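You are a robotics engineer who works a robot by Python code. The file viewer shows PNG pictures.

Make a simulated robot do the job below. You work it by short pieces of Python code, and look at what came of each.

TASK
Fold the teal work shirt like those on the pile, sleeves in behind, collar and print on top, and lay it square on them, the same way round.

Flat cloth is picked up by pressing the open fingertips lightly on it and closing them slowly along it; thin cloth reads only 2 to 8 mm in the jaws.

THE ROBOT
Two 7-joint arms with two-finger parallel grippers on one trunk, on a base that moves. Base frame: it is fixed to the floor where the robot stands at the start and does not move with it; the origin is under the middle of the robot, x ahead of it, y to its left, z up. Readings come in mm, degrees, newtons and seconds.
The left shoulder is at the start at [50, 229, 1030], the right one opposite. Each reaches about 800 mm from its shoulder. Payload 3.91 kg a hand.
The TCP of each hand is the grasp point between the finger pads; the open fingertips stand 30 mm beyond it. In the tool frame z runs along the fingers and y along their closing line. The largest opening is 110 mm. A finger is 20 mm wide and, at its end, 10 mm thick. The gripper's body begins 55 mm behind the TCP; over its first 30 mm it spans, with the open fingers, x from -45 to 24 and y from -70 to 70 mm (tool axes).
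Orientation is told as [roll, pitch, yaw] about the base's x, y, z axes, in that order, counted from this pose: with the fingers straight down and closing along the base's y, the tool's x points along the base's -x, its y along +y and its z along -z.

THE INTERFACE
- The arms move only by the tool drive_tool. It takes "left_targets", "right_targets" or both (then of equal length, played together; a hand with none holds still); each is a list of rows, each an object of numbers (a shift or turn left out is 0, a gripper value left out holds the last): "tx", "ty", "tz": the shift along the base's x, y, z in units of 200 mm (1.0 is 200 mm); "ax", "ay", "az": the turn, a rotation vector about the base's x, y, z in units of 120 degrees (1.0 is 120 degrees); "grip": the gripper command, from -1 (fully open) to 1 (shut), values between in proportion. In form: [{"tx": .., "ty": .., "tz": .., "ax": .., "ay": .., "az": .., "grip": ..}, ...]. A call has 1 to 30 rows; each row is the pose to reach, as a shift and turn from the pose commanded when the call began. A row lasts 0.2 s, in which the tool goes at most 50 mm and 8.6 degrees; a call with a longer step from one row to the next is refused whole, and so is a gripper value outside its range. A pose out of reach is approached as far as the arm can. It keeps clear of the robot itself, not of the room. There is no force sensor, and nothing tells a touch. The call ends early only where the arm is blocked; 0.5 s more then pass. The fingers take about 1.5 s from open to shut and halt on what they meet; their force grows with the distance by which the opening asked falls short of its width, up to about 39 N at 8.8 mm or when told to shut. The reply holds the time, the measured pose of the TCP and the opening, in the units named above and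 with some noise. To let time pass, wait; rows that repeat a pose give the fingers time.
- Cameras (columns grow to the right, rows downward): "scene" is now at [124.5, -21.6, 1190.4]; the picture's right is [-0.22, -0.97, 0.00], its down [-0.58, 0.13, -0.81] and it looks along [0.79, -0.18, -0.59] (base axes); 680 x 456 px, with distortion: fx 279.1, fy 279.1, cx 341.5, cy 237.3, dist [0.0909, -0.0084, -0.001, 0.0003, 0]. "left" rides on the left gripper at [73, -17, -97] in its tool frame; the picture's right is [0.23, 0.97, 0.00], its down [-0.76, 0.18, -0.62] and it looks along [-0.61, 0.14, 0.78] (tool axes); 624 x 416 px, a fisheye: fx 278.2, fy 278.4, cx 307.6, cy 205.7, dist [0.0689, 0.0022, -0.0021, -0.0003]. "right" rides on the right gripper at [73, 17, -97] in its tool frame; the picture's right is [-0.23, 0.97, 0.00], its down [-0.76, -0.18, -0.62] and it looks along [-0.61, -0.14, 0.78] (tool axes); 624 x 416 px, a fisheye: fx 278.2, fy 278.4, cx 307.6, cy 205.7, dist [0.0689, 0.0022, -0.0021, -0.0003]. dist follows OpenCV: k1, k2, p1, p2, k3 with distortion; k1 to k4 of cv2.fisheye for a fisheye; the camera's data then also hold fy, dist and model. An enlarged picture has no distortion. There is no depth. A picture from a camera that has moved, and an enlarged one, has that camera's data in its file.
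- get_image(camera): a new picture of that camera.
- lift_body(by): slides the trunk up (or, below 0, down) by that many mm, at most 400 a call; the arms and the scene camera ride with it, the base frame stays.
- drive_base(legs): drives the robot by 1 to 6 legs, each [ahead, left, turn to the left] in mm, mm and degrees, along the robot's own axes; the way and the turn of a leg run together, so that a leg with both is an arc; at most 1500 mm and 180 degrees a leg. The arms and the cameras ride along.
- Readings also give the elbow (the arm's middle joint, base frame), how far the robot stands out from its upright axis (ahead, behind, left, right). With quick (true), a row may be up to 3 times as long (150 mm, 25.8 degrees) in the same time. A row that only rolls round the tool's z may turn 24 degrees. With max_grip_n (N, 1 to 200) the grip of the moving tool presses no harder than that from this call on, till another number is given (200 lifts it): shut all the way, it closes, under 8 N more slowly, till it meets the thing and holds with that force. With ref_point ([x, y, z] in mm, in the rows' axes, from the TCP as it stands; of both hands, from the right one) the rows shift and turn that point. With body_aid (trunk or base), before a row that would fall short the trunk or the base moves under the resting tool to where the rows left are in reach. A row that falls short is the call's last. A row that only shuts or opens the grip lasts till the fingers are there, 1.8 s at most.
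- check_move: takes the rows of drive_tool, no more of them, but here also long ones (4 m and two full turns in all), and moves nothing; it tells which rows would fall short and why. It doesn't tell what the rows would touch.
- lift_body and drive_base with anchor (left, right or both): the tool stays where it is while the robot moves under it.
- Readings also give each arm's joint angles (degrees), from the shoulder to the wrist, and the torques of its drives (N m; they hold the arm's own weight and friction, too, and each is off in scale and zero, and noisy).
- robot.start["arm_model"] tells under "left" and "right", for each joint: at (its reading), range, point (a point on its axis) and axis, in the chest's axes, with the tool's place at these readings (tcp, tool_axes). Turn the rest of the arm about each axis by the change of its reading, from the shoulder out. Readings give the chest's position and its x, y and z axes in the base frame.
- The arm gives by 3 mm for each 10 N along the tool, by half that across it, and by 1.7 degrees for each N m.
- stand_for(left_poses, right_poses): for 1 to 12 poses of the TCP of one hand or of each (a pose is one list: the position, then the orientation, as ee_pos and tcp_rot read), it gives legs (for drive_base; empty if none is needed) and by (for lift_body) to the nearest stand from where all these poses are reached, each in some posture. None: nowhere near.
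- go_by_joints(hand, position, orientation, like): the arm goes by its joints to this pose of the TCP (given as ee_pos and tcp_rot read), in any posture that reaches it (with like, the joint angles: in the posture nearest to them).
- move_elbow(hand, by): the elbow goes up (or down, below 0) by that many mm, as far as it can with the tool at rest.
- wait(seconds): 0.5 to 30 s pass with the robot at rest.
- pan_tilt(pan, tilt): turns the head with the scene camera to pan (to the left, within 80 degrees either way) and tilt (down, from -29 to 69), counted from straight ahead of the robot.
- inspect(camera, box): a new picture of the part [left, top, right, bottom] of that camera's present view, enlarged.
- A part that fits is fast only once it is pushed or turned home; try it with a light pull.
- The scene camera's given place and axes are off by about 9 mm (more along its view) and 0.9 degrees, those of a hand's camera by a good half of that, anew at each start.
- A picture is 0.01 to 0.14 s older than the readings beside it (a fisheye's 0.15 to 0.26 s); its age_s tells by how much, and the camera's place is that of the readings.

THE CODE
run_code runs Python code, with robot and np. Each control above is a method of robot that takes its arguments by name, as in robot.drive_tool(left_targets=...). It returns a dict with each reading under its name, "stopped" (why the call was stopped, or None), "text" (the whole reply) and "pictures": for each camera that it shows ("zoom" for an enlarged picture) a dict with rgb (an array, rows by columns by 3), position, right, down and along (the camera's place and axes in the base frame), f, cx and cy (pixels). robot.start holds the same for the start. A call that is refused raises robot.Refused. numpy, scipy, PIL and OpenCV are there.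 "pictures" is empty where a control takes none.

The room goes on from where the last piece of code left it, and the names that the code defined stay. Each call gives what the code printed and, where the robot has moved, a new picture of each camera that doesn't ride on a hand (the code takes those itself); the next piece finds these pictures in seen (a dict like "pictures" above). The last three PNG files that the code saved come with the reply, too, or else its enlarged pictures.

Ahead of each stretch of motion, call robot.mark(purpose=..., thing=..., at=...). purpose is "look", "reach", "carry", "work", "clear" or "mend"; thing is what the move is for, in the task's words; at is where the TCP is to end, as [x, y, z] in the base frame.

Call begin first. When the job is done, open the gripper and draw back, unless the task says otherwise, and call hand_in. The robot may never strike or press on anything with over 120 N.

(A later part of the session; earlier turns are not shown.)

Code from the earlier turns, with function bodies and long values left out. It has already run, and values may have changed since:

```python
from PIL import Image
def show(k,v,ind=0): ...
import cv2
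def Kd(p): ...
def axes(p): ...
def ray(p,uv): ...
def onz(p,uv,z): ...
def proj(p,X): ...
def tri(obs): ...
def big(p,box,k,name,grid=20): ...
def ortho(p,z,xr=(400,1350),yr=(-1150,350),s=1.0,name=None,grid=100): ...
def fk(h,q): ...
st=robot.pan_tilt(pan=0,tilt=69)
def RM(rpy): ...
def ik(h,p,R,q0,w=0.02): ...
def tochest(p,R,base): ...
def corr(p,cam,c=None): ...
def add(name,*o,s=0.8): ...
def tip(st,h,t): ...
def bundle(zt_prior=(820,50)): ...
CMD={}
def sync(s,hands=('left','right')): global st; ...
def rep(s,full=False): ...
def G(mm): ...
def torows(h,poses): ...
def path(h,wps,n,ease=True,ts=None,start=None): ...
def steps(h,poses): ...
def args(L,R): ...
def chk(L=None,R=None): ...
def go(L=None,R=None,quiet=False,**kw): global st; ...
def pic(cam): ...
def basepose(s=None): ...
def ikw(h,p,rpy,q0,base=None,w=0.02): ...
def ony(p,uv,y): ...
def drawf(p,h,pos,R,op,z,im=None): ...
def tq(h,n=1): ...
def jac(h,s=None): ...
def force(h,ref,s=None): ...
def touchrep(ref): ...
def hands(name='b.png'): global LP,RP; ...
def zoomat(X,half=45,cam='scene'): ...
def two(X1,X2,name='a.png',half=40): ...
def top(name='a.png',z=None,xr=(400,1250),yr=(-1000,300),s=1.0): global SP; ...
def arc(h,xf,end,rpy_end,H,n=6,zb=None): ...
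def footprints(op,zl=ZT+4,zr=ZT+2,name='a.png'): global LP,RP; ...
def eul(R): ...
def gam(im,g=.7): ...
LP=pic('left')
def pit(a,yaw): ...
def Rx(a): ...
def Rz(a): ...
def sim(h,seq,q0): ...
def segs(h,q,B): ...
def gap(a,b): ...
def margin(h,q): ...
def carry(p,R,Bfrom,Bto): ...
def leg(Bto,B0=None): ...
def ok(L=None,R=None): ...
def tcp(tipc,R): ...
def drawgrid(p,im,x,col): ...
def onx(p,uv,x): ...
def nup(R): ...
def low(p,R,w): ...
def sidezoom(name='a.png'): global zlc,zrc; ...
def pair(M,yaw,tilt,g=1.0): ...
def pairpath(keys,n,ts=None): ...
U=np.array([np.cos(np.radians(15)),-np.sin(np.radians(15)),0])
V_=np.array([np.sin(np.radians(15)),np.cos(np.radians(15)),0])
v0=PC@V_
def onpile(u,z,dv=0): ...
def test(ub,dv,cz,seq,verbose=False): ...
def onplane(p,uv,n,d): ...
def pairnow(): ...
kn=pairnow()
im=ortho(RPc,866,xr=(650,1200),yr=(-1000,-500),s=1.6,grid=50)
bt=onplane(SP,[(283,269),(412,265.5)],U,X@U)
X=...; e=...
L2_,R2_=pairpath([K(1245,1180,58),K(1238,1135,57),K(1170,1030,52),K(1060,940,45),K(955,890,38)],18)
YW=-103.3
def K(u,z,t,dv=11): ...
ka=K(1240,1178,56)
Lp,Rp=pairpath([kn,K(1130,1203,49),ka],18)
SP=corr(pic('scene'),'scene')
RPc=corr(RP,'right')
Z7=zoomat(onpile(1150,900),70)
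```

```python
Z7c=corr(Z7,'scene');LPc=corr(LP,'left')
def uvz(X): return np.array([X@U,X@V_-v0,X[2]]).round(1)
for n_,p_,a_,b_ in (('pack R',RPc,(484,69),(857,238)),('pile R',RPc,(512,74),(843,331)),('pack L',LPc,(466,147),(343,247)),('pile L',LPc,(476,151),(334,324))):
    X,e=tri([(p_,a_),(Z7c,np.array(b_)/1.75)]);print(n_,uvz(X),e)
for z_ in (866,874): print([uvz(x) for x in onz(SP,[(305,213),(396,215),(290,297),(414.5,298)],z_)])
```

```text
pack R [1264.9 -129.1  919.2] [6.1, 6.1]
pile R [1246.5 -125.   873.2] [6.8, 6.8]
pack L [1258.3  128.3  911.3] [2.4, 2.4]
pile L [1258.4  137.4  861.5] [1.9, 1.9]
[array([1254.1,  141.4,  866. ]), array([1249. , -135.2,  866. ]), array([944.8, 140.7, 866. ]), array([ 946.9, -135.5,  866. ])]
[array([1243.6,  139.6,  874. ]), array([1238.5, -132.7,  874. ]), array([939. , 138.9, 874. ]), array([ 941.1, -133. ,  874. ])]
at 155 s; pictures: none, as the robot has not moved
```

```python
def K(u,z,t,dv=15): return (onpile(u,z,dv),YW,t)
kb=K(975,912,39)
Lp,Rp=pairpath([ka,K(1229,1142,56),K(1160,1076,52),K(1060,988,45),kb],26)
if ok(Lp,Rp): go(Lp,Rp)
ref=st
hands();top(z=878,xr=(650,1200),yr=(-1000,-450),s=1.6,name='a.png')
Z8=zoomat(onpile(1080,880),75);Image.fromarray(gam(Z8['rgb'])).resize((1190,796)).save('c.png')
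```

```text
[(np.float64(16.8), np.float64(0.9)), (np.float64(16.8), np.float64(0.9))] every row is in reach
t 161.3 stopped None base [324.9, -553.3, -14.6] chest [325.2, -552.7, 1230.6] out [530.0, 300.0, 420.0, 420.0]
  left [828.0, -595.4, 936.6] [-39.0, 0.0, 76.8] open 6.4 q [88.4, 26.4, -116.2, 108.8, -143.1, 68.9, 13.8] elb [737.9, -298.0, 1214.0]
  right [783.8, -778.2, 933.2] [-39.4, 11.9, 74.8] open 6.4 q [70.8, 28.3, -96.7, 106.4, -151.7, 86.1, 172.4] elb [540.1, -979.0, 1135.9]
at 162 s; pictures: scene, b.png, a.png, c.png
```

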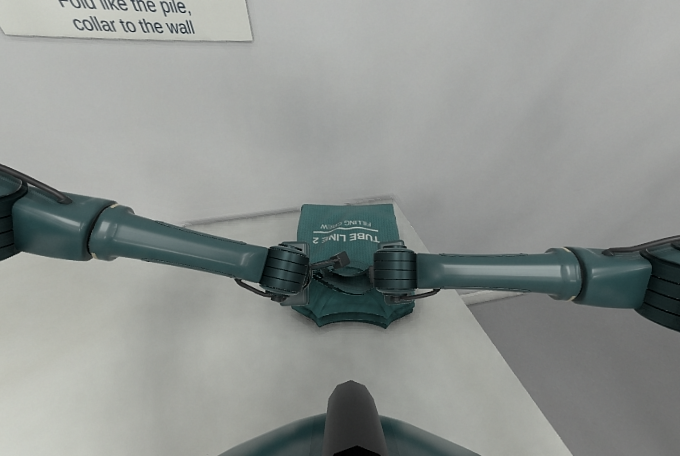

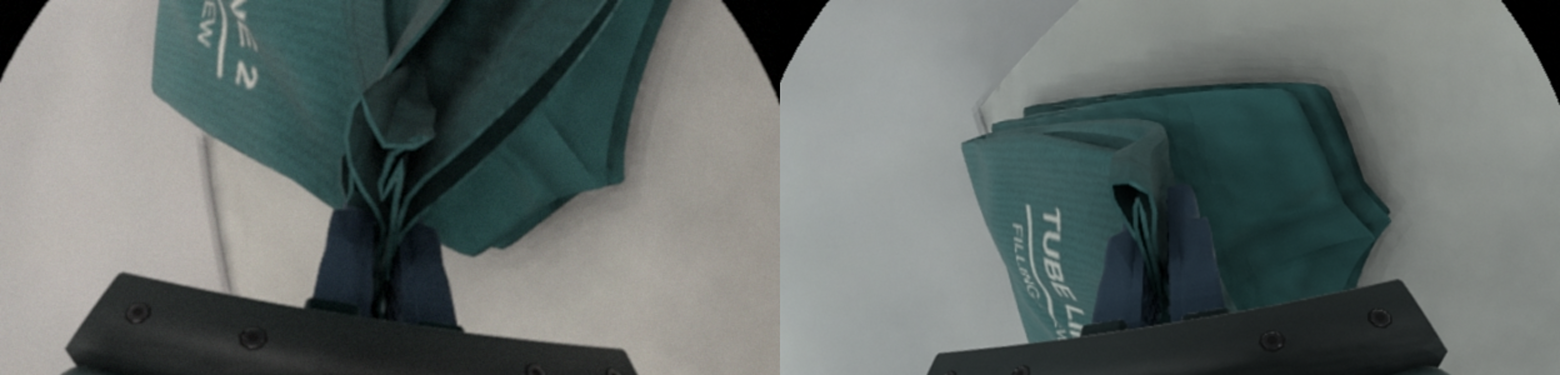

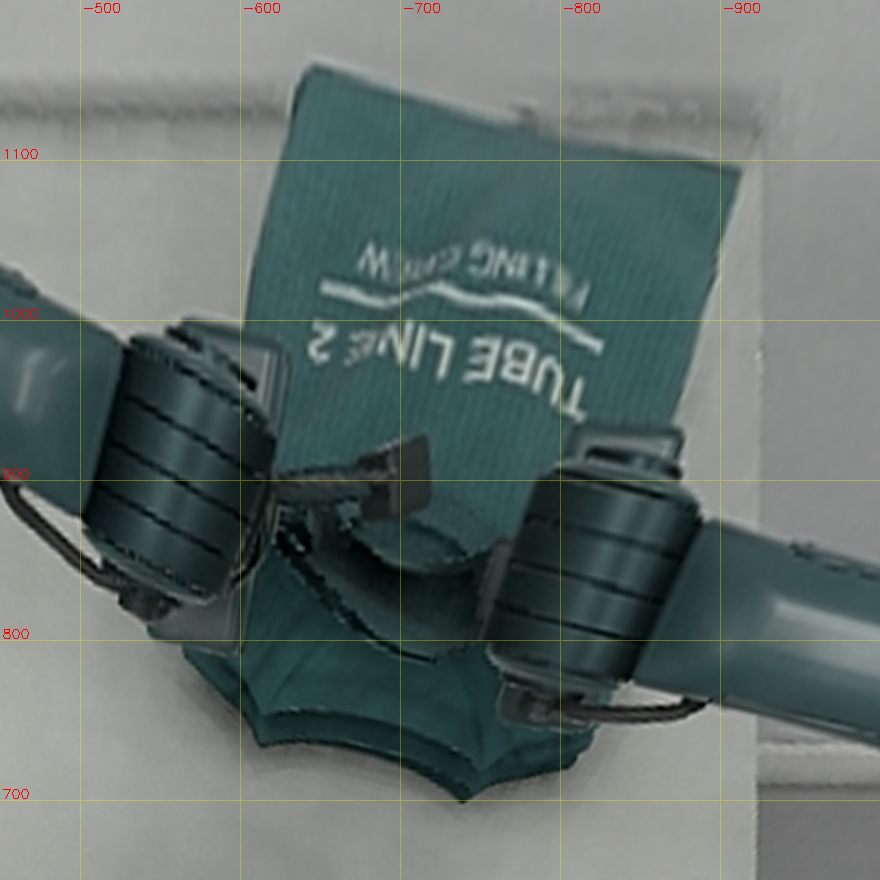

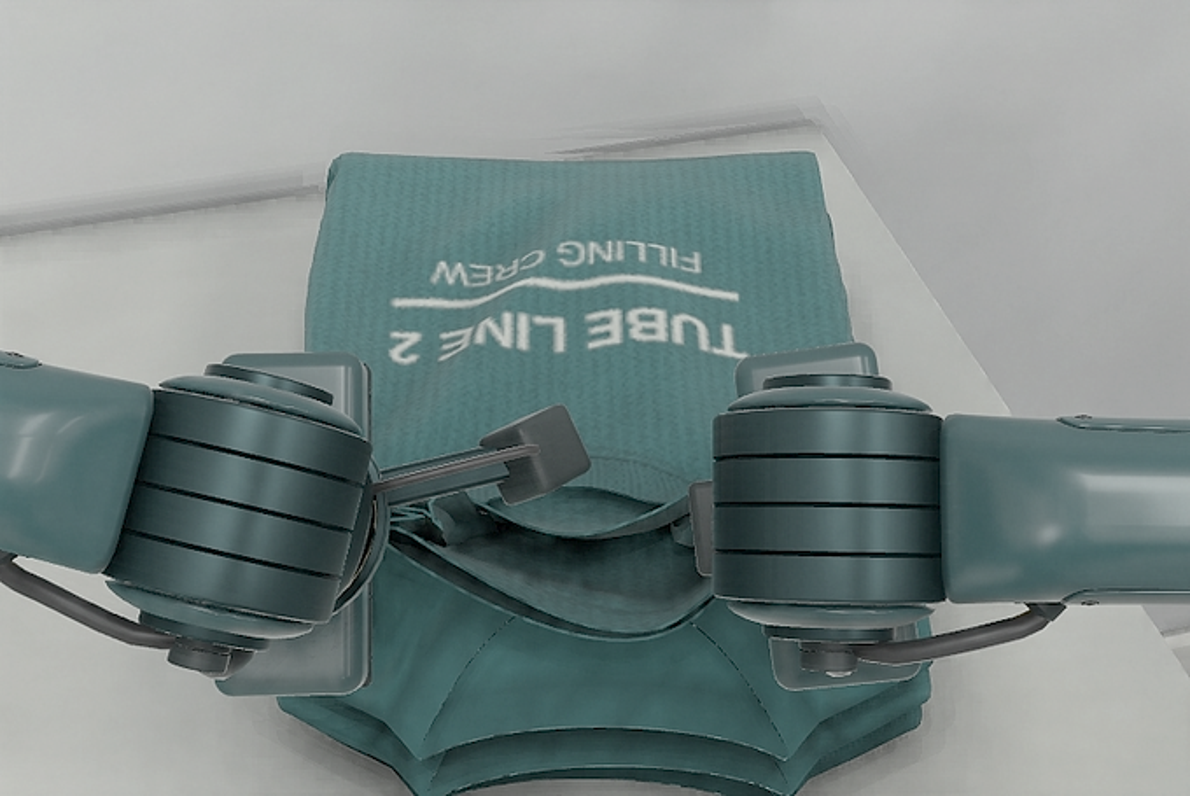

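```python
Z8c=corr(Z8,'scene');LPc=corr(LP,'left');RPc=corr(RP,'right')
for n_,p_,a_,b_ in (('pack R',RPc,(146,115),(815,153)),('pack L',LPc,(122.5,73),(338,156))):
    X,e=tri([(p_,a_),(Z8c,np.array(b_)/1.75)]);print(n_,uvz(X),e)
zr=robot.inspect(camera='right',box=[120,40,380,260])['pictures']['zoom'];zl=robot.inspect(camera='left',box=[100,0,420,260])['pictures']['zoom']
Image.fromarray(cv2.resize(np.hstack([gam(zl['rgb'],.6),gam(zr['rgb'],.6)]),None,fx=1.25,fy=1.25,interpolation=cv2.INTER_CUBIC)).save('a.png')
kc=K(958,890,38)
Lp,Rp=pairpath([kb,kc],5);ok(Lp,Rp)
```

```text
pack R [1231.8 -111.9  916.1] [5.2, 5.2]
pack L [1236.1  138.4  913.2] [3.3, 3.3]
[(np.float64(7.1), np.float64(0.3)), (np.float64(7.1), np.float64(0.3))] every row is in reach
at 162 s; pictures: scene, a.png
```

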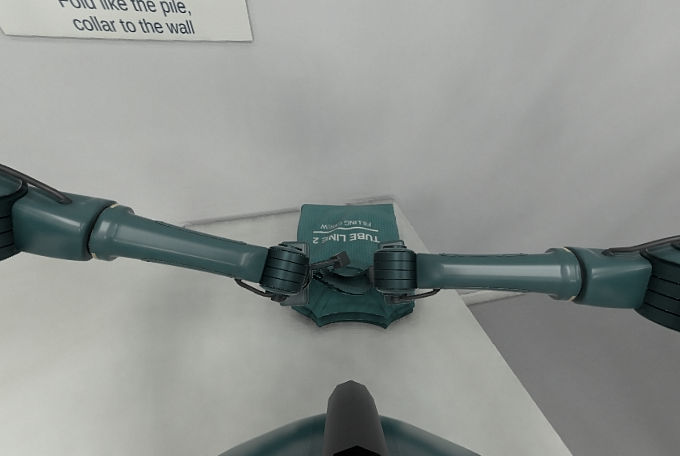

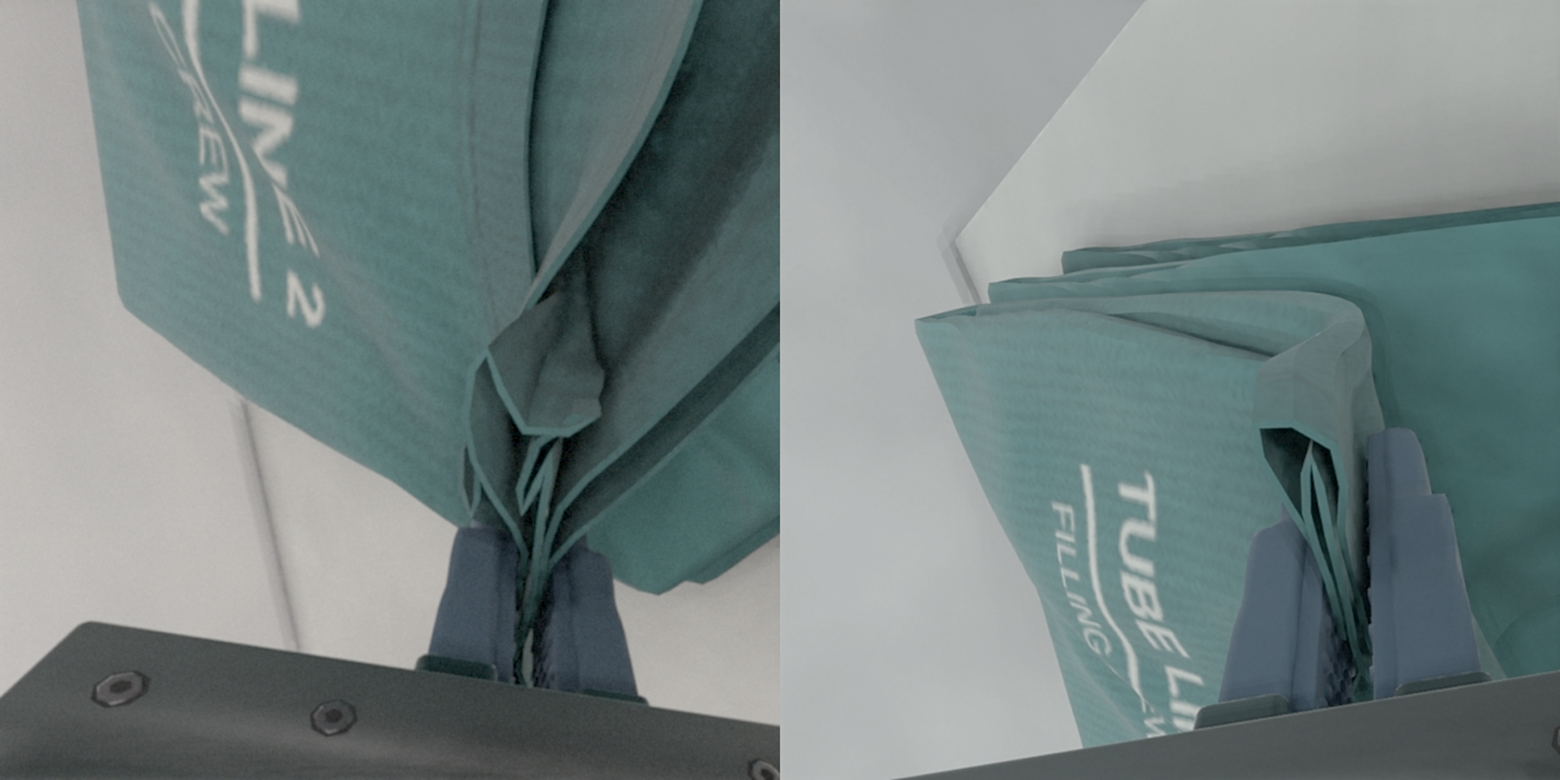

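```python
for t in (48,44,41,38):
    kc=K(963,889,t,13)
    Lp,Rp=pairpath([kb,kc],6)
    if ok(Lp,Rp): break
print(t);go(Lp,Rp);touchrep(ref)
zr=robot.inspect(camera='right',box=[120,40,420,260])['pictures']['zoom'];zl=robot.inspect(camera='left',box=[100,0,420,260])['pictures']['zoom']
Image.fromarray(cv2.resize(np.hstack([gam(zl['rgb'],.6),gam(zr['rgb'],.6)]),None,fx=1.25,fy=1.25,interpolation=cv2.INTER_CUBIC)).save('a.png')
```

```text
[(np.float64(6.6), np.float64(2.0)), (np.float64(6.6), np.float64(2.0))] right hand would fall short: row 4, 5, 6 (row 4: joint 5, 7 at its end (1 is at the shoulder); short by 4.0 mm and 1.0 degrees; another posture of the arm reaches the last pose; with body_aid the robot looks for a place from which the rows are in reach)
[(np.float64(6.2), np.float64(1.1)), (np.float64(6.2), np.float64(1.1))] every row is in reach
44
t 163.0 stopped None base [324.9, -553.3, -14.6] chest [324.8, -552.4, 1230.0] out [520.0, 300.0, 420.0, 420.0]
  left [814.9, -594.0, 914.3] [-44.6, 0.1, 76.5] open 6.5 q [84.2, 25.4, -118.9, 110.4, -154.9, 72.2, 20.9] elb [736.9, -303.0, 1190.8]
  right [771.4, -776.6, 913.0] [-44.6, 11.5, 73.9] open 6.8 q [61.6, 29.4, -93.0, 108.3, -164.7, 87.8, 172.6] elb [519.0, -978.9, 1096.0]
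left cmd [ 814.06 -593.76  912.06] meas [814.9, -594.0, 914.3] [-44.6, 0.1, 76.5] open 6.5 F (array([ 1.7, -0.9,  4.1]), np.float64(5.6)) [8.46, 0.1, 5.94, 1.93, 0.27, -0.08, -0.42]
right cmd [ 769.55 -776.59  908.55] meas [771.4, -776.6, 913.0] [-44.6, 11.5, 73.9] open 6.8 F (array([ 2.7, -0.1,  6.9]), np.float64(8.9)) [10.89, 1.38, 2.4, 2.71, 0.55, 0.2, -0.01]
at 163 s; pictures: scene, a.png
```

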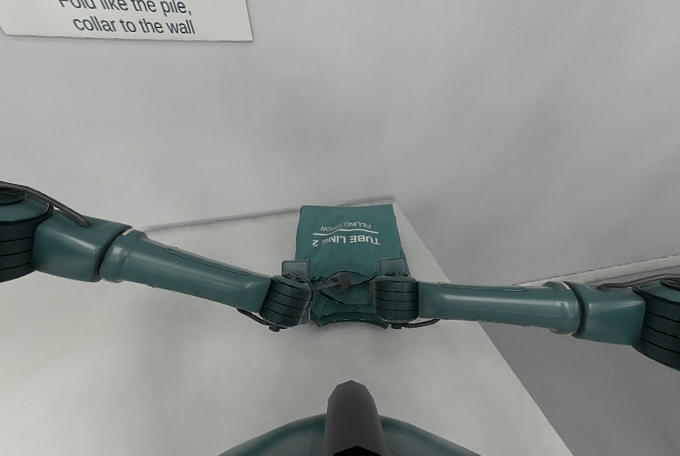

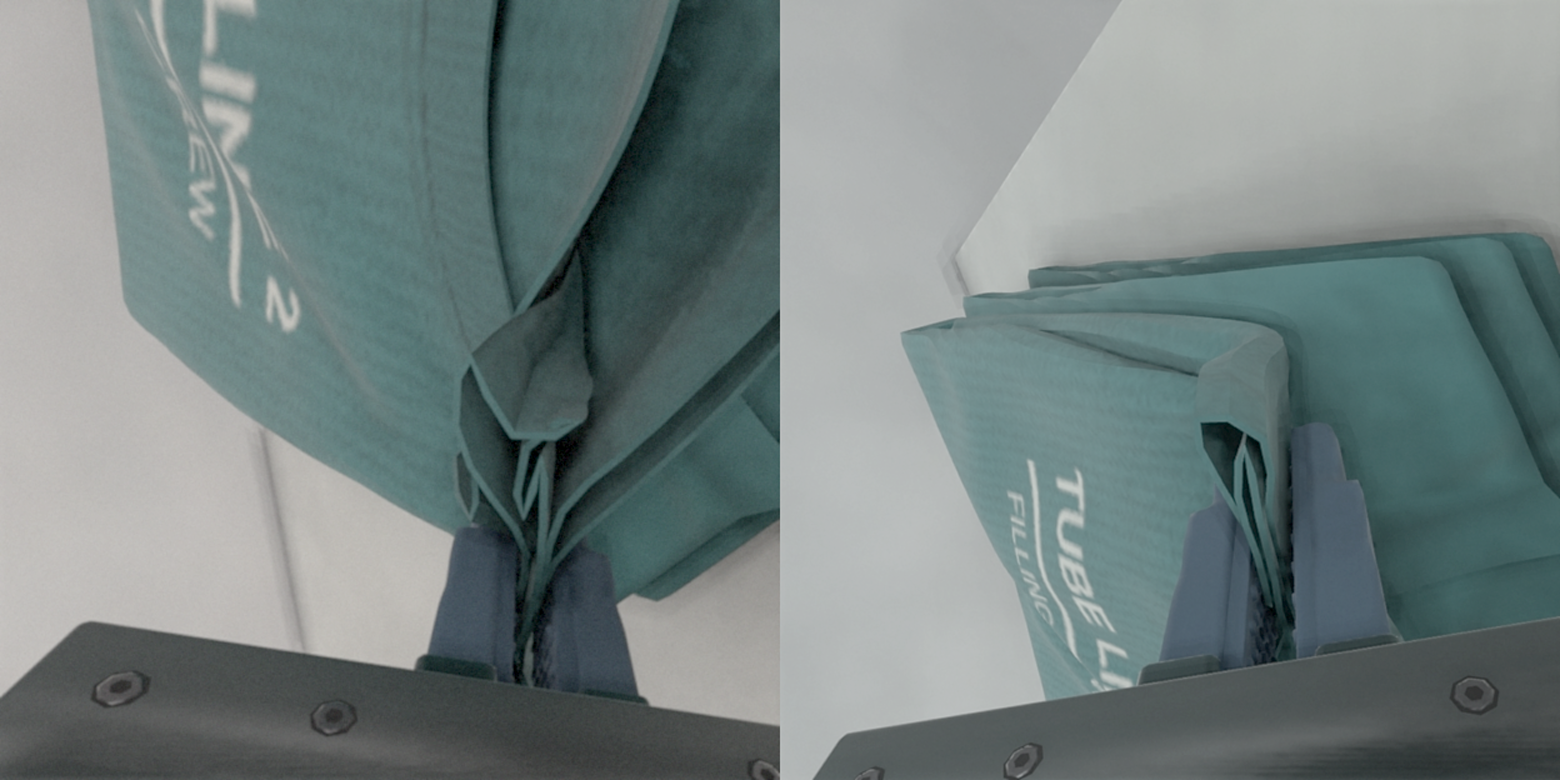

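```python
robot.mark(purpose='clear',thing='folded teal work shirt, let go on the pile',at=list(onpile(850,975,13)))
def release(t1,t2):
    out={}
    for h in ('left','right'):
        R0_=CMD[h][1];tipc=np.array(st[h+'_ee_pos'])+30*(R0_@np.array([0,0,-1.]));lp=tipc-3.3*nup(R0_)
        R1=pair([0,0,0],YW,t1)[h][1];R2=pair([0,0,0],YW,t2)[h][1]
        p=path(h,[low(lp+[0,0,4]-2*U,R1,20),low(lp+[0,0,4]-6*U,R1,46)],6,ease=False,ts=[0,.4,1])
        p+=path(h,[low(lp+[0,0,5]-55*U,R2,50),low(lp+[0,0,12]-95*U,R2,55),low(lp+[0,0,60]-125*U,R2,60)],14,ts=[0,.45,.72,1],start=p[-1])
        out[h]=p
    return out['left'],out['right']
for t1,t2 in ((42,38),(41,33),(39,28)):
    Lp,Rp=release(t1,t2)
    if ok(Lp,Rp):
        print(t1,t2);go(Lp,Rp);break
hands();top(z=900,xr=(650,1200),yr=(-1000,-450),s=1.6,name='a.png')
Z9=zoomat(onpile(1060,890),75);Image.fromarray(gam(Z9['rgb'])).resize((1190,796)).save('c.png')
```

```text
[(np.float64(17.9), np.float64(0.8)), (np.float64(17.9), np.float64(0.8))] every row is in reach
42 38
t 167.4 stopped None base [324.9, -553.3, -14.6] chest [325.2, -552.7, 1230.0] out [440.0, 300.0, 430.0, 430.0]
  left [717.2, -567.0, 992.4] [-38.0, 0.2, 76.8] open 58.9 q [92.1, 28.8, -112.6, 134.0, -139.8, 87.6, 24.6] elb [737.0, -286.0, 1233.1]
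  right [673.9, -747.1, 991.3] [-38.3, 11.7, 75.0] open 60.1 q [59.8, 29.7, -83.3, 131.6, -155.2, 112.5, 172.6] elb [516.0, -980.1, 1092.0]
at 167 s; pictures: scene, b.png, a.png, c.png
```

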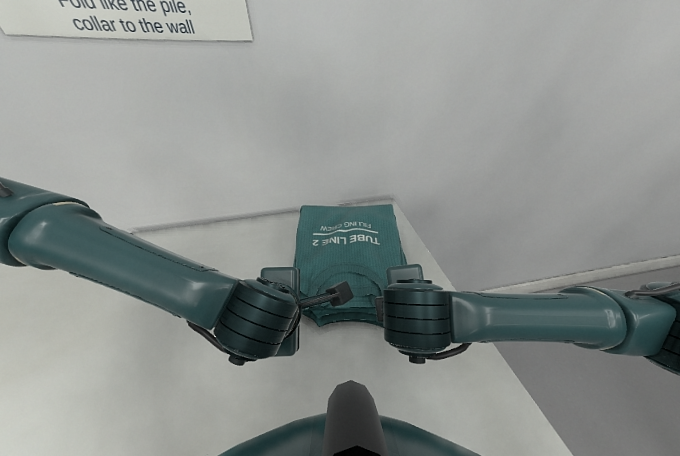

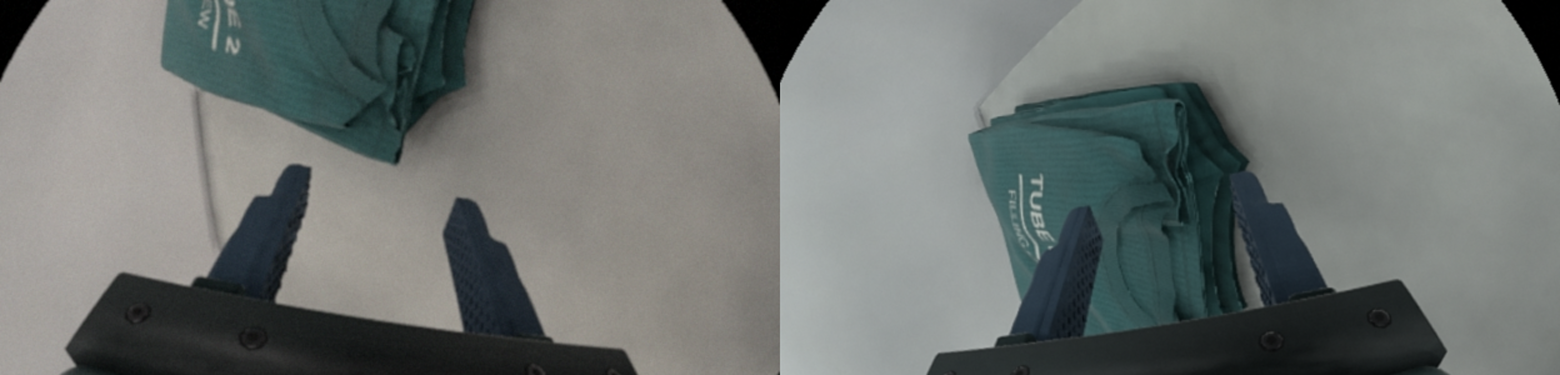

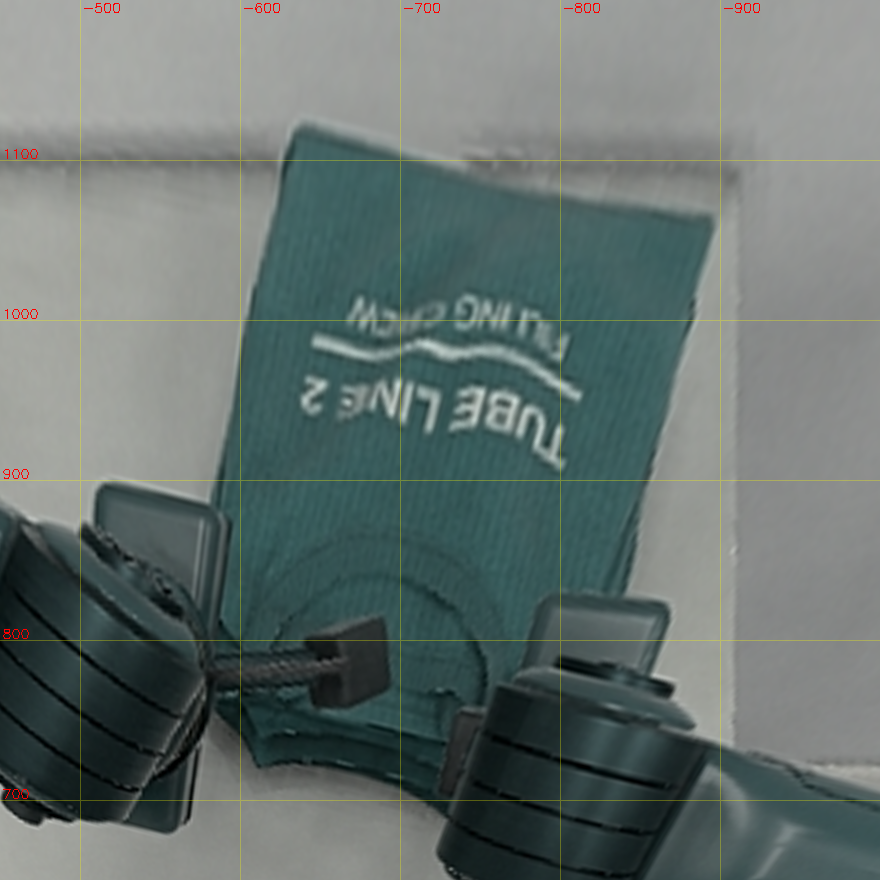

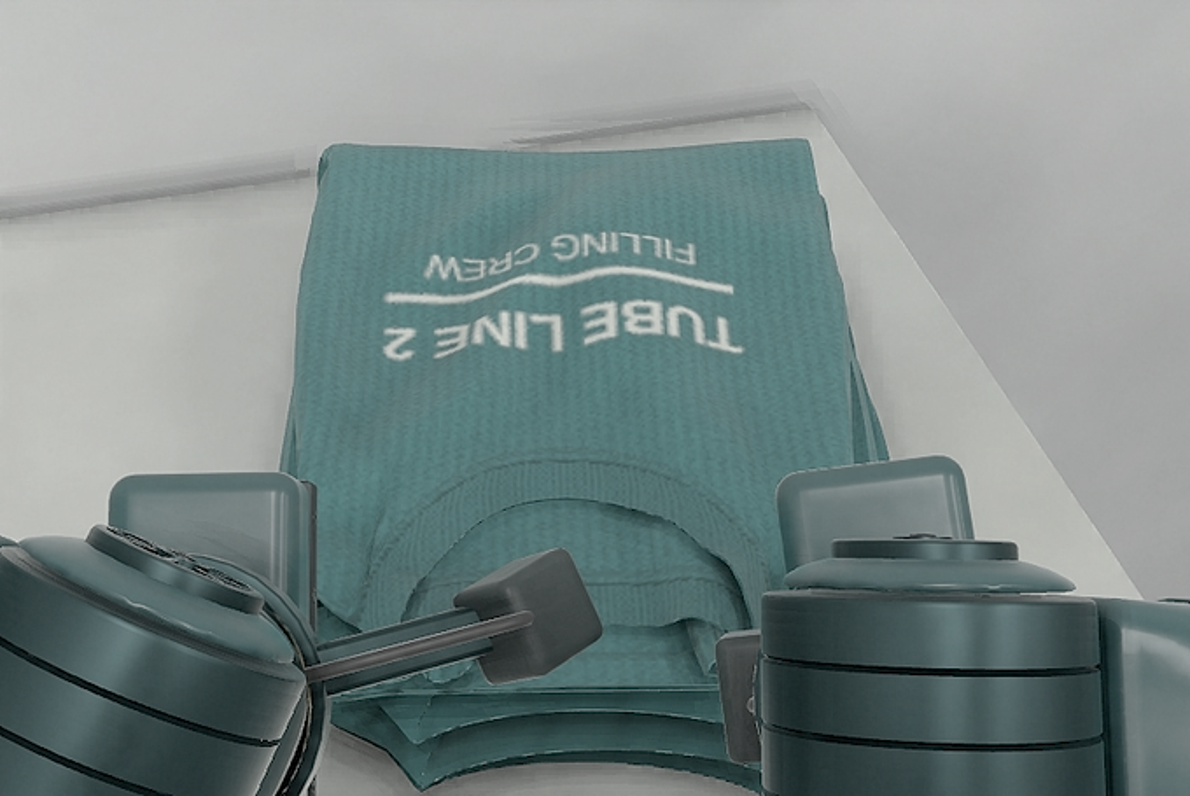

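```python
LPb,RPb=LPc,RPc;LPc=corr(LP,'left');RPc=corr(RP,'right')
zr1=robot.inspect(camera='right',box=[130,40,410,280])['pictures']['zoom'];zl1=robot.inspect(camera='left',box=[110,0,400,200])['pictures']['zoom']
robot.mark(purpose='clear',thing='folded teal work shirt, draw the hands back',at=list(onpile(840,1050,270)))
Lp=path('left',[(onpile(840,1050,270),Rz(-105)@Rx(20)@Rz(180),-1.0)],10)
Rp=path('right',[(onpile(840,1050,-240),Rz(-100)@Rx(20)@Rz(180),-1.0)],10)
if ok(Lp,Rp): go(Lp,Rp)
top(z=900,xr=(650,1200),yr=(-1000,-450),s=1.6,name='a.png')
Z9=zoomat(onpile(1050,890),72);Image.fromarray(gam(Z9['rgb'])).resize((1190,796)).save('c.png')
Image.fromarray(cv2.resize(np.hstack([gam(zl1['rgb'],.6),gam(zr1['rgb'],.6)]),None,fx=1.25,fy=1.25,interpolation=cv2.INTER_CUBIC)).save('b.png')
```

```text
[(np.float64(20.8), np.float64(2.2)), (np.float64(21.4), np.float64(2.7))] every row is in reach
t 169.9 stopped None base [324.9, -553.3, -14.6] chest [325.1, -552.7, 1230.5] out [450.0, 300.0, 570.0, 580.0]
  left [758.7, -412.5, 1050.3] [-20.1, 0.3, 75.2] open 108.0 q [107.6, 68.2, -109.8, 135.3, -106.7, 75.0, -20.7] elb [626.0, -104.1, 1263.9]
  right [627.0, -905.7, 1050.5] [-20.0, 0.1, 80.0] open 108.2 q [59.6, 71.8, -57.1, 135.2, -110.3, 87.7, 144.8] elb [342.0, -1092.9, 1183.1]
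at 170 s; pictures: scene, a.png, c.png, b.png
```

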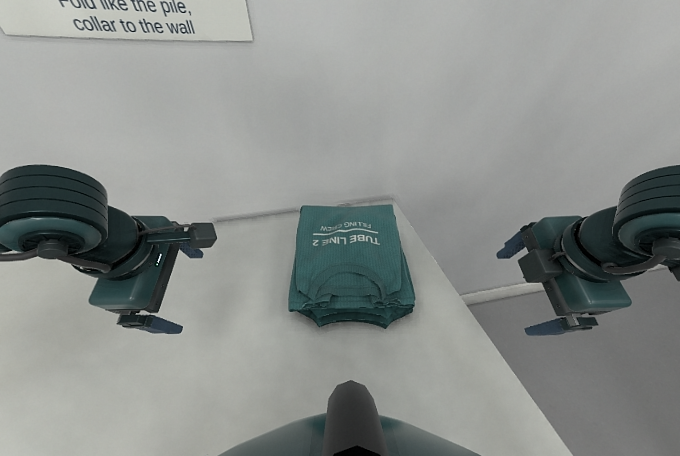

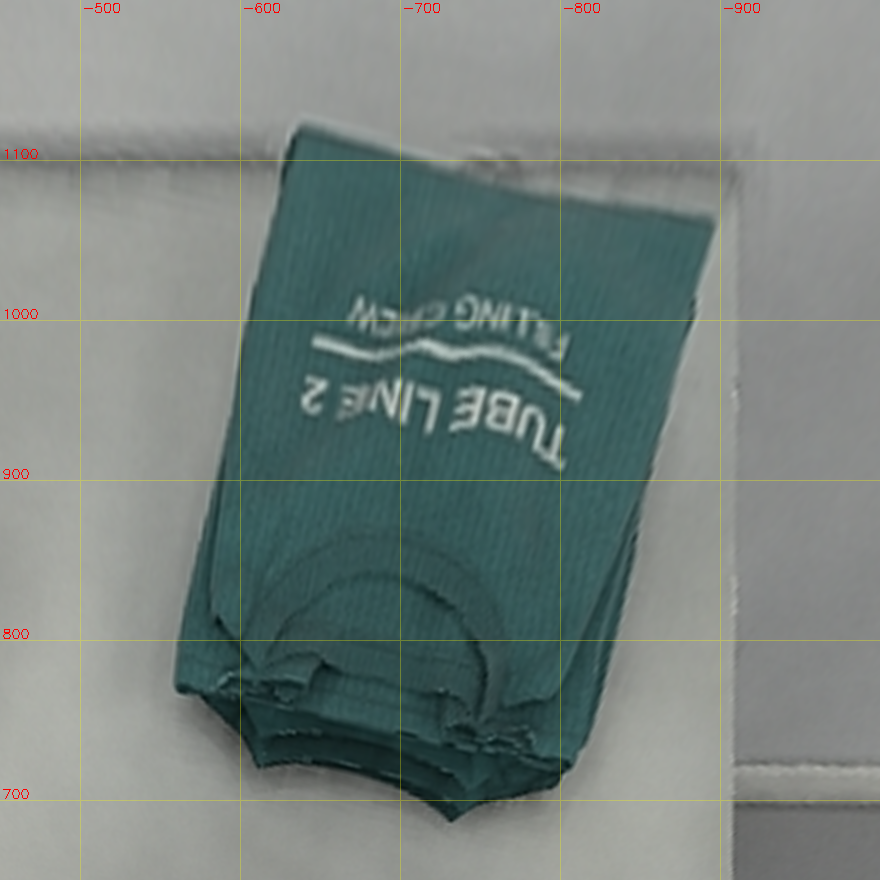

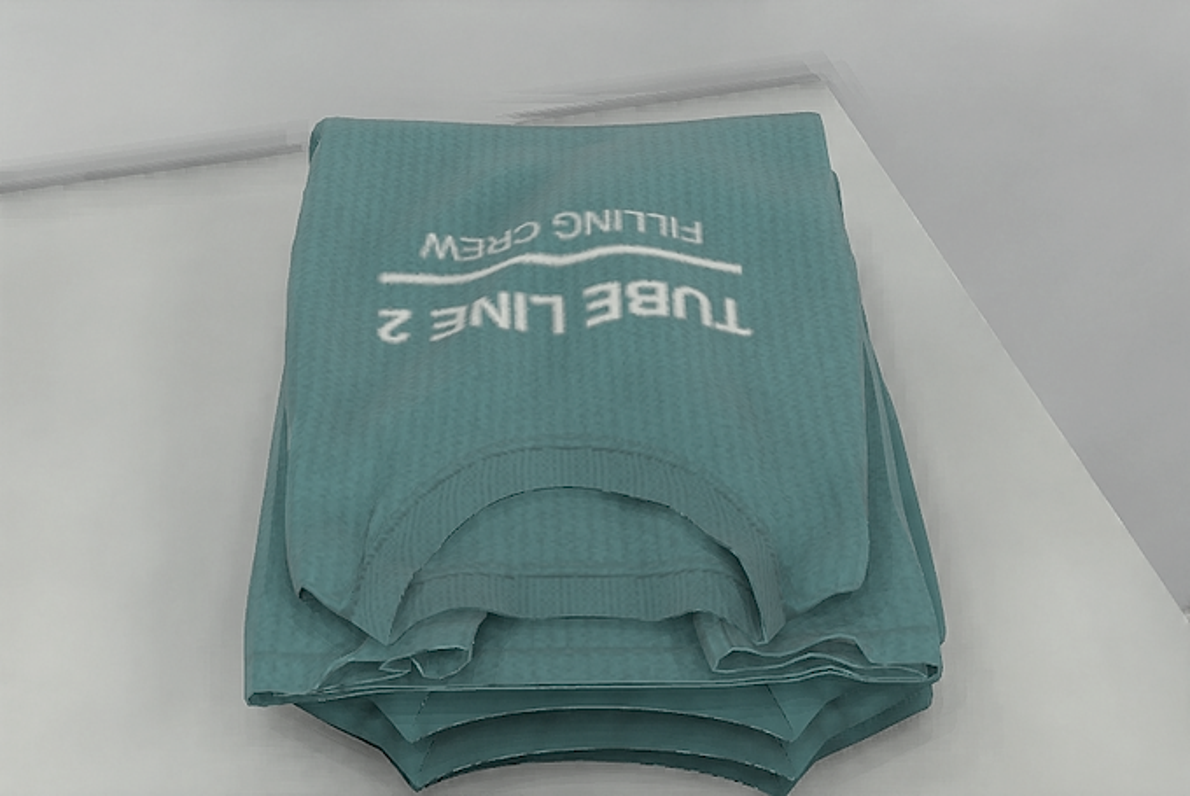

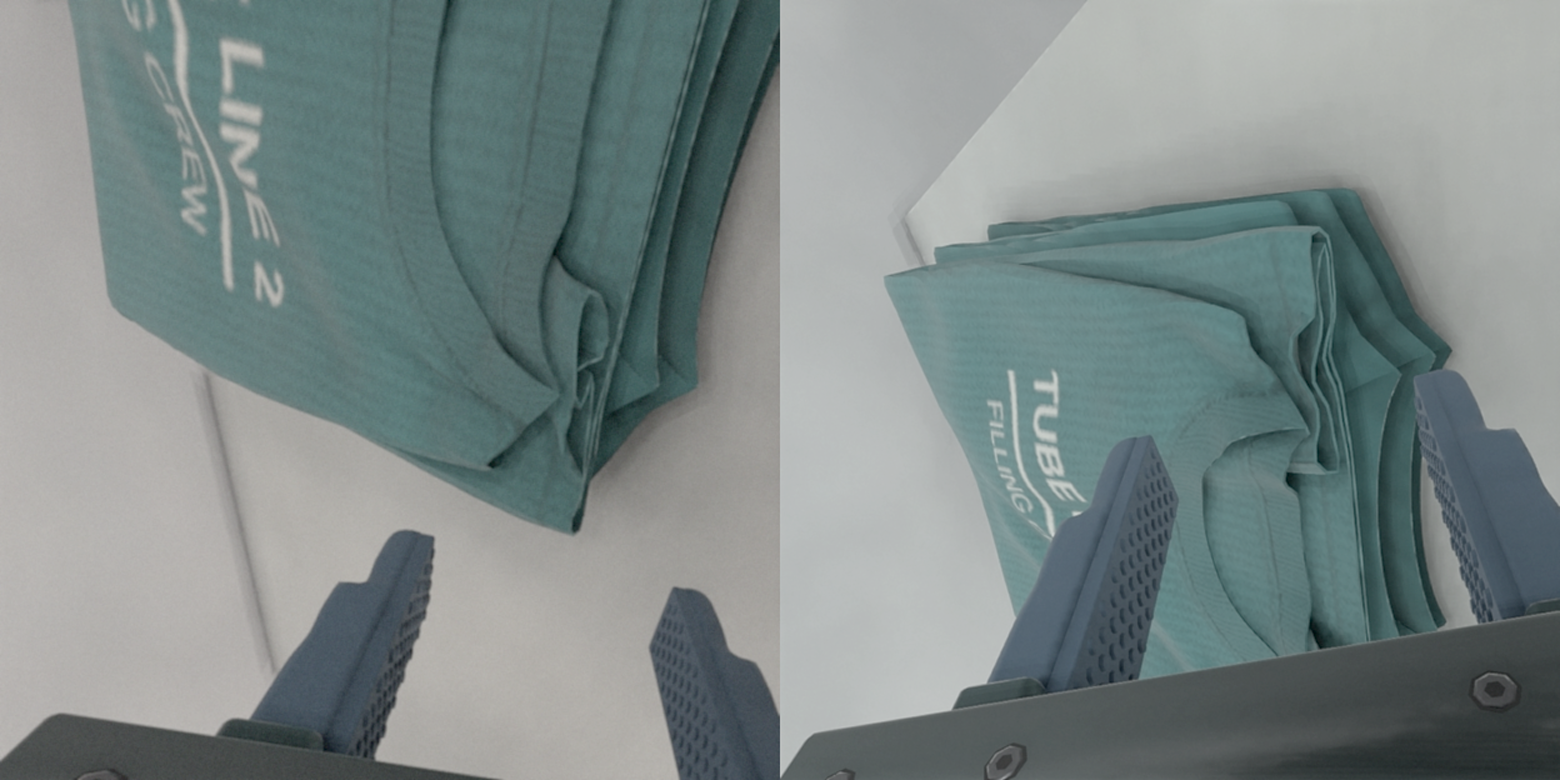

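```python
Z9c=corr(Z9,'scene');zl1c=corr(zl1,'left');zr1c=corr(zr1,'right');F={}
for n_,p_,a_,b_ in (('farL',zl1c,(112,305),(322,120)),('farR',zr1c,(105,275),(818,114)),('hemL',zl1c,(576,533),(248,702)),('hemR',zr1c,(542,230),(940,668)),
  ('colL',zl1c,(557,396),(388,644)),('colR',zr1c,(526,430),(766,643)),('shL',zl1c,(490,467),(300,592)),('shR',zr1c,(463,315),(862,585)),('lineL',zl1c,(230,290),(380,278)),('lineR',zr1c,(232,372),(740,270)),
  ('pile colL',zl1c,(658,388),(414,742)),('pile colR',zr1c,(620,372),(793,742)),('pile farR',zr1c,(156,250),(836,176))):
    X,e=tri([(p_,np.array(a_)/1.25),(Z9c,np.array(b_)/1.75)]);F[n_]=uvz(X);print(n_,F[n_],e)
fa=(F['farL']+F['farR'])/2;he=(F['hemL']+F['hemR'])/2
print('length',fa[0]-he[0],'centre',(fa+he)/2,'angle to pile axis',np.degrees(np.arctan2(fa[1]-he[1],fa[0]-he[0])))
hands()
```

```text
farL [1220.3  137.3  919.4] [3.2, 3.2]
farR [1221.2 -110.   922.5] [3.0, 3.0]
hemL [914.8 139.4 861.4] [1.5, 1.5]
hemR [ 898.6 -118.7  910. ] [0.4, 0.4]
colL [928.3  84.5 881.9] [1.7, 1.7]
colR [905.4 -56.2 916.7] [1.0, 1.0]
shL [945.7 119.1 891.8] [2.2, 2.2]
shR [930.5 -94.2 916.3] [0.4, 0.4]
lineL [1109.4   99.8  909.6] [1.9, 1.9]
lineR [1100.   -61.3  922.5] [1.9, 1.9]
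pile colL [912.3  75.8 836.3] [0.5, 0.5]
pile colR [888.7 -68.  880.3] [1.6, 1.6]
pile farR [1203.2 -119.9  896.3] [3.6, 3.6]
length 314.04999999999995 centre [1063.72   12.    903.33] angle to pile axis 0.6020350704472124
at 170 s; pictures: b.png
```

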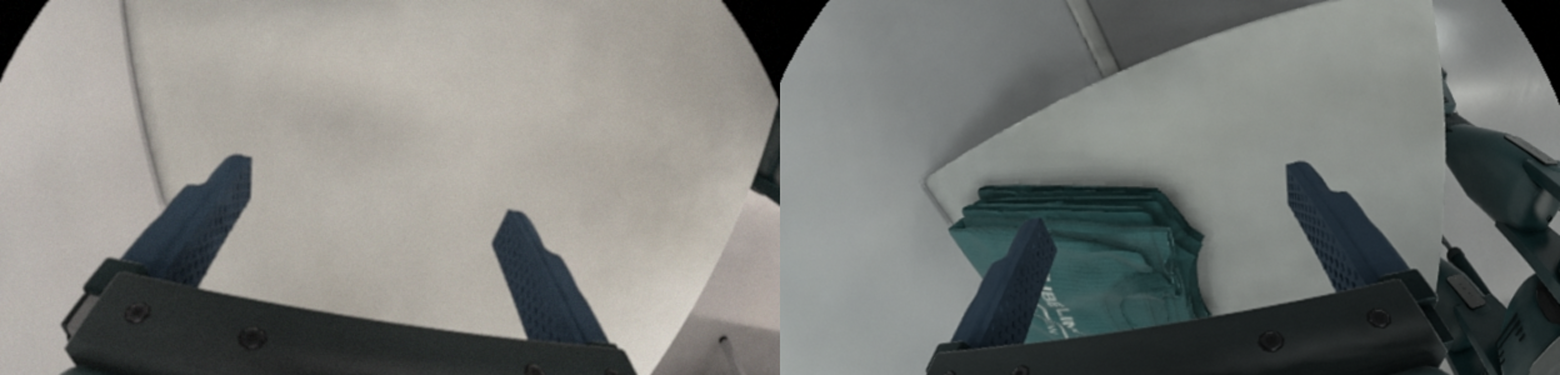

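```python
zs=robot.inspect(camera='right',box=[120,120,370,285])['pictures']['zoom'];zsc=corr(zs,'right')
Image.fromarray(gam(zs['rgb'],.6)).resize((1248,1248)).save('a.png')
```

```text
at 170 s; pictures: a.png
```

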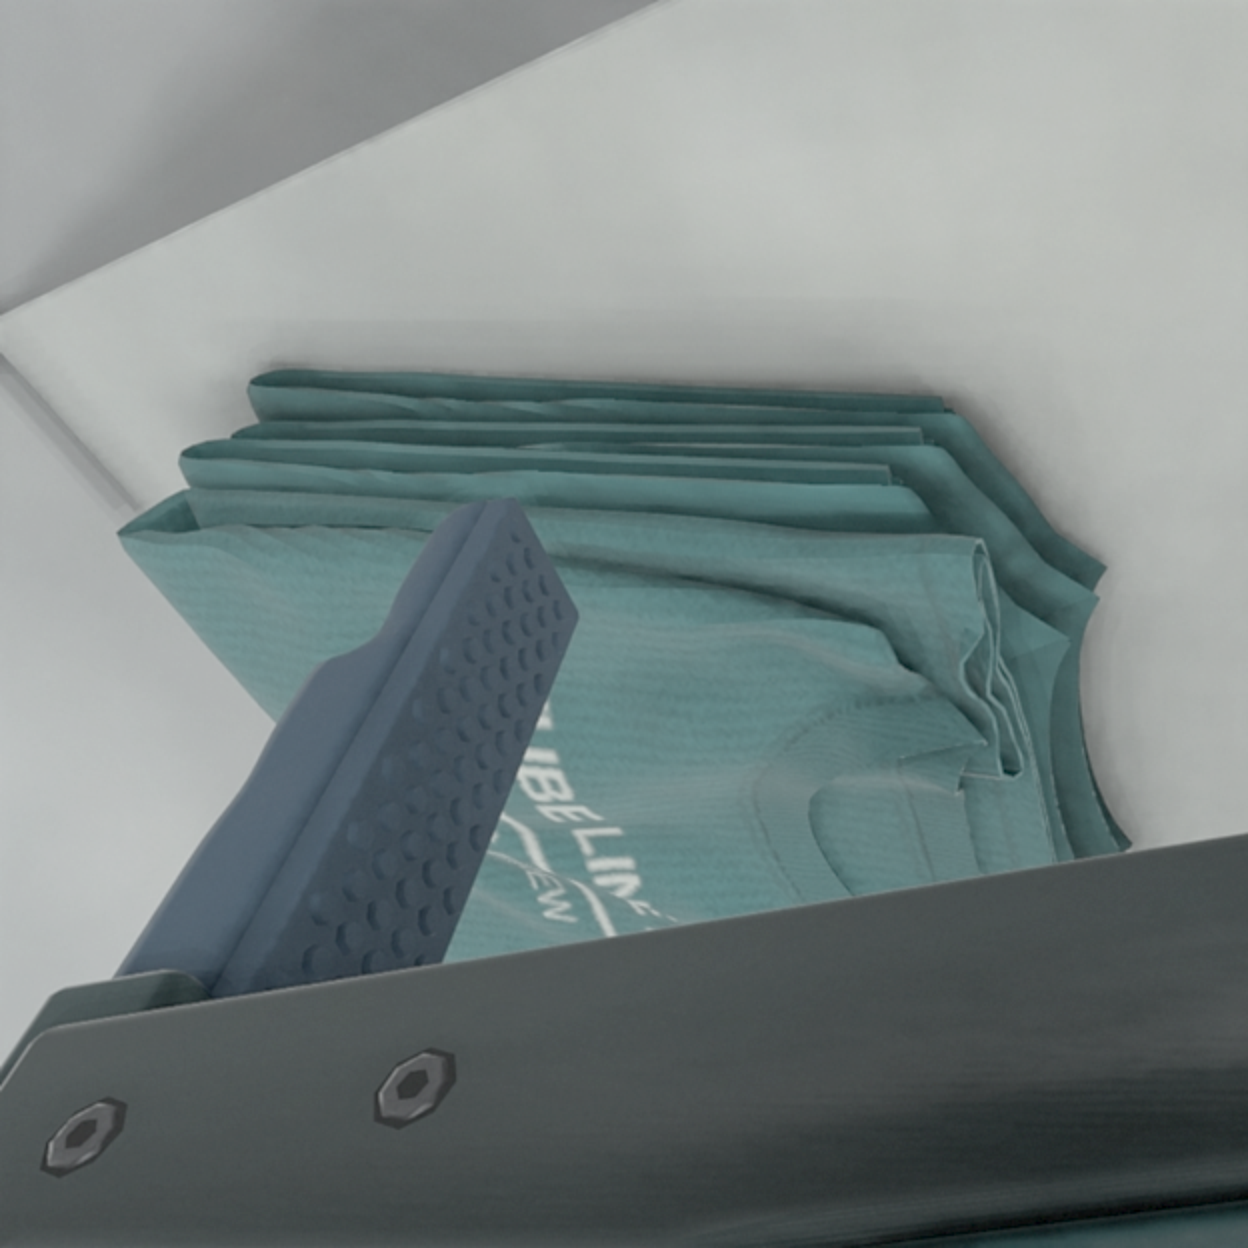

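```python
for n_,a_,b_,c_ in (('farR',(118,535),(105,275),(818,114)),('hemR',(978,540),(542,230),(940,668)),('colR',(988,743),(526,430),(766,643)),('shR',(882,630),(463,315),(862,585)),
   ('pile colR',(1070,640),(620,372),(793,742)),('pile farR',(180,460),(156,250),None),('pile shR',(912,488),(510,203),None),('bottom farR',(248,383),(208,228),None)):
    o=[(zsc,np.array(a_)/2),(zr1c,np.array(b_)/1.25)]+([(Z9c,np.array(c_)/1.75)] if c_ else [])
    X,e=tri(o);print(n_,uvz(X),e)
for n_,uv,z_ in (('farL',(322,120),912),('farR',(818,114),912),('hemL',(248,702),884),('hemR',(940,668),895)): print(n_,uvz(onz(Z9c,np.array(uv)/1.75,z_)[0]))
```

```text
farR [1237.2 -112.1  915.4] [3.2, 5.5, 3.5]
hemR [ 914.1 -121.4  889.9] [2.2, 4.8, 3.6]
colR [914.9 -55.6 905.9] [3.1, 4.4, 3.5]
shR [943.5 -95.1 902.6] [2.6, 4.4, 3.3]
pile colR [897.8 -67.7 867.9] [3.2, 4.0, 3.9]
pile farR [1257.4 -115.   870.5] [0.3, 0.3]
pile shR [ 943.4 -124.5  869.5] [0.1, 0.1]
bottom farR [1257.9 -123.9  828.3] [1.4, 1.4]
farL [1229.   142.1  912. ]
farR [1239.3 -115.9  912. ]
hemL [898.2 133.8 884. ]
hemR [ 909.5 -123.3  895. ]
at 170 s; pictures: none, as the robot has not moved
```

Request:
hand_in()

```text
Handed in.
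```

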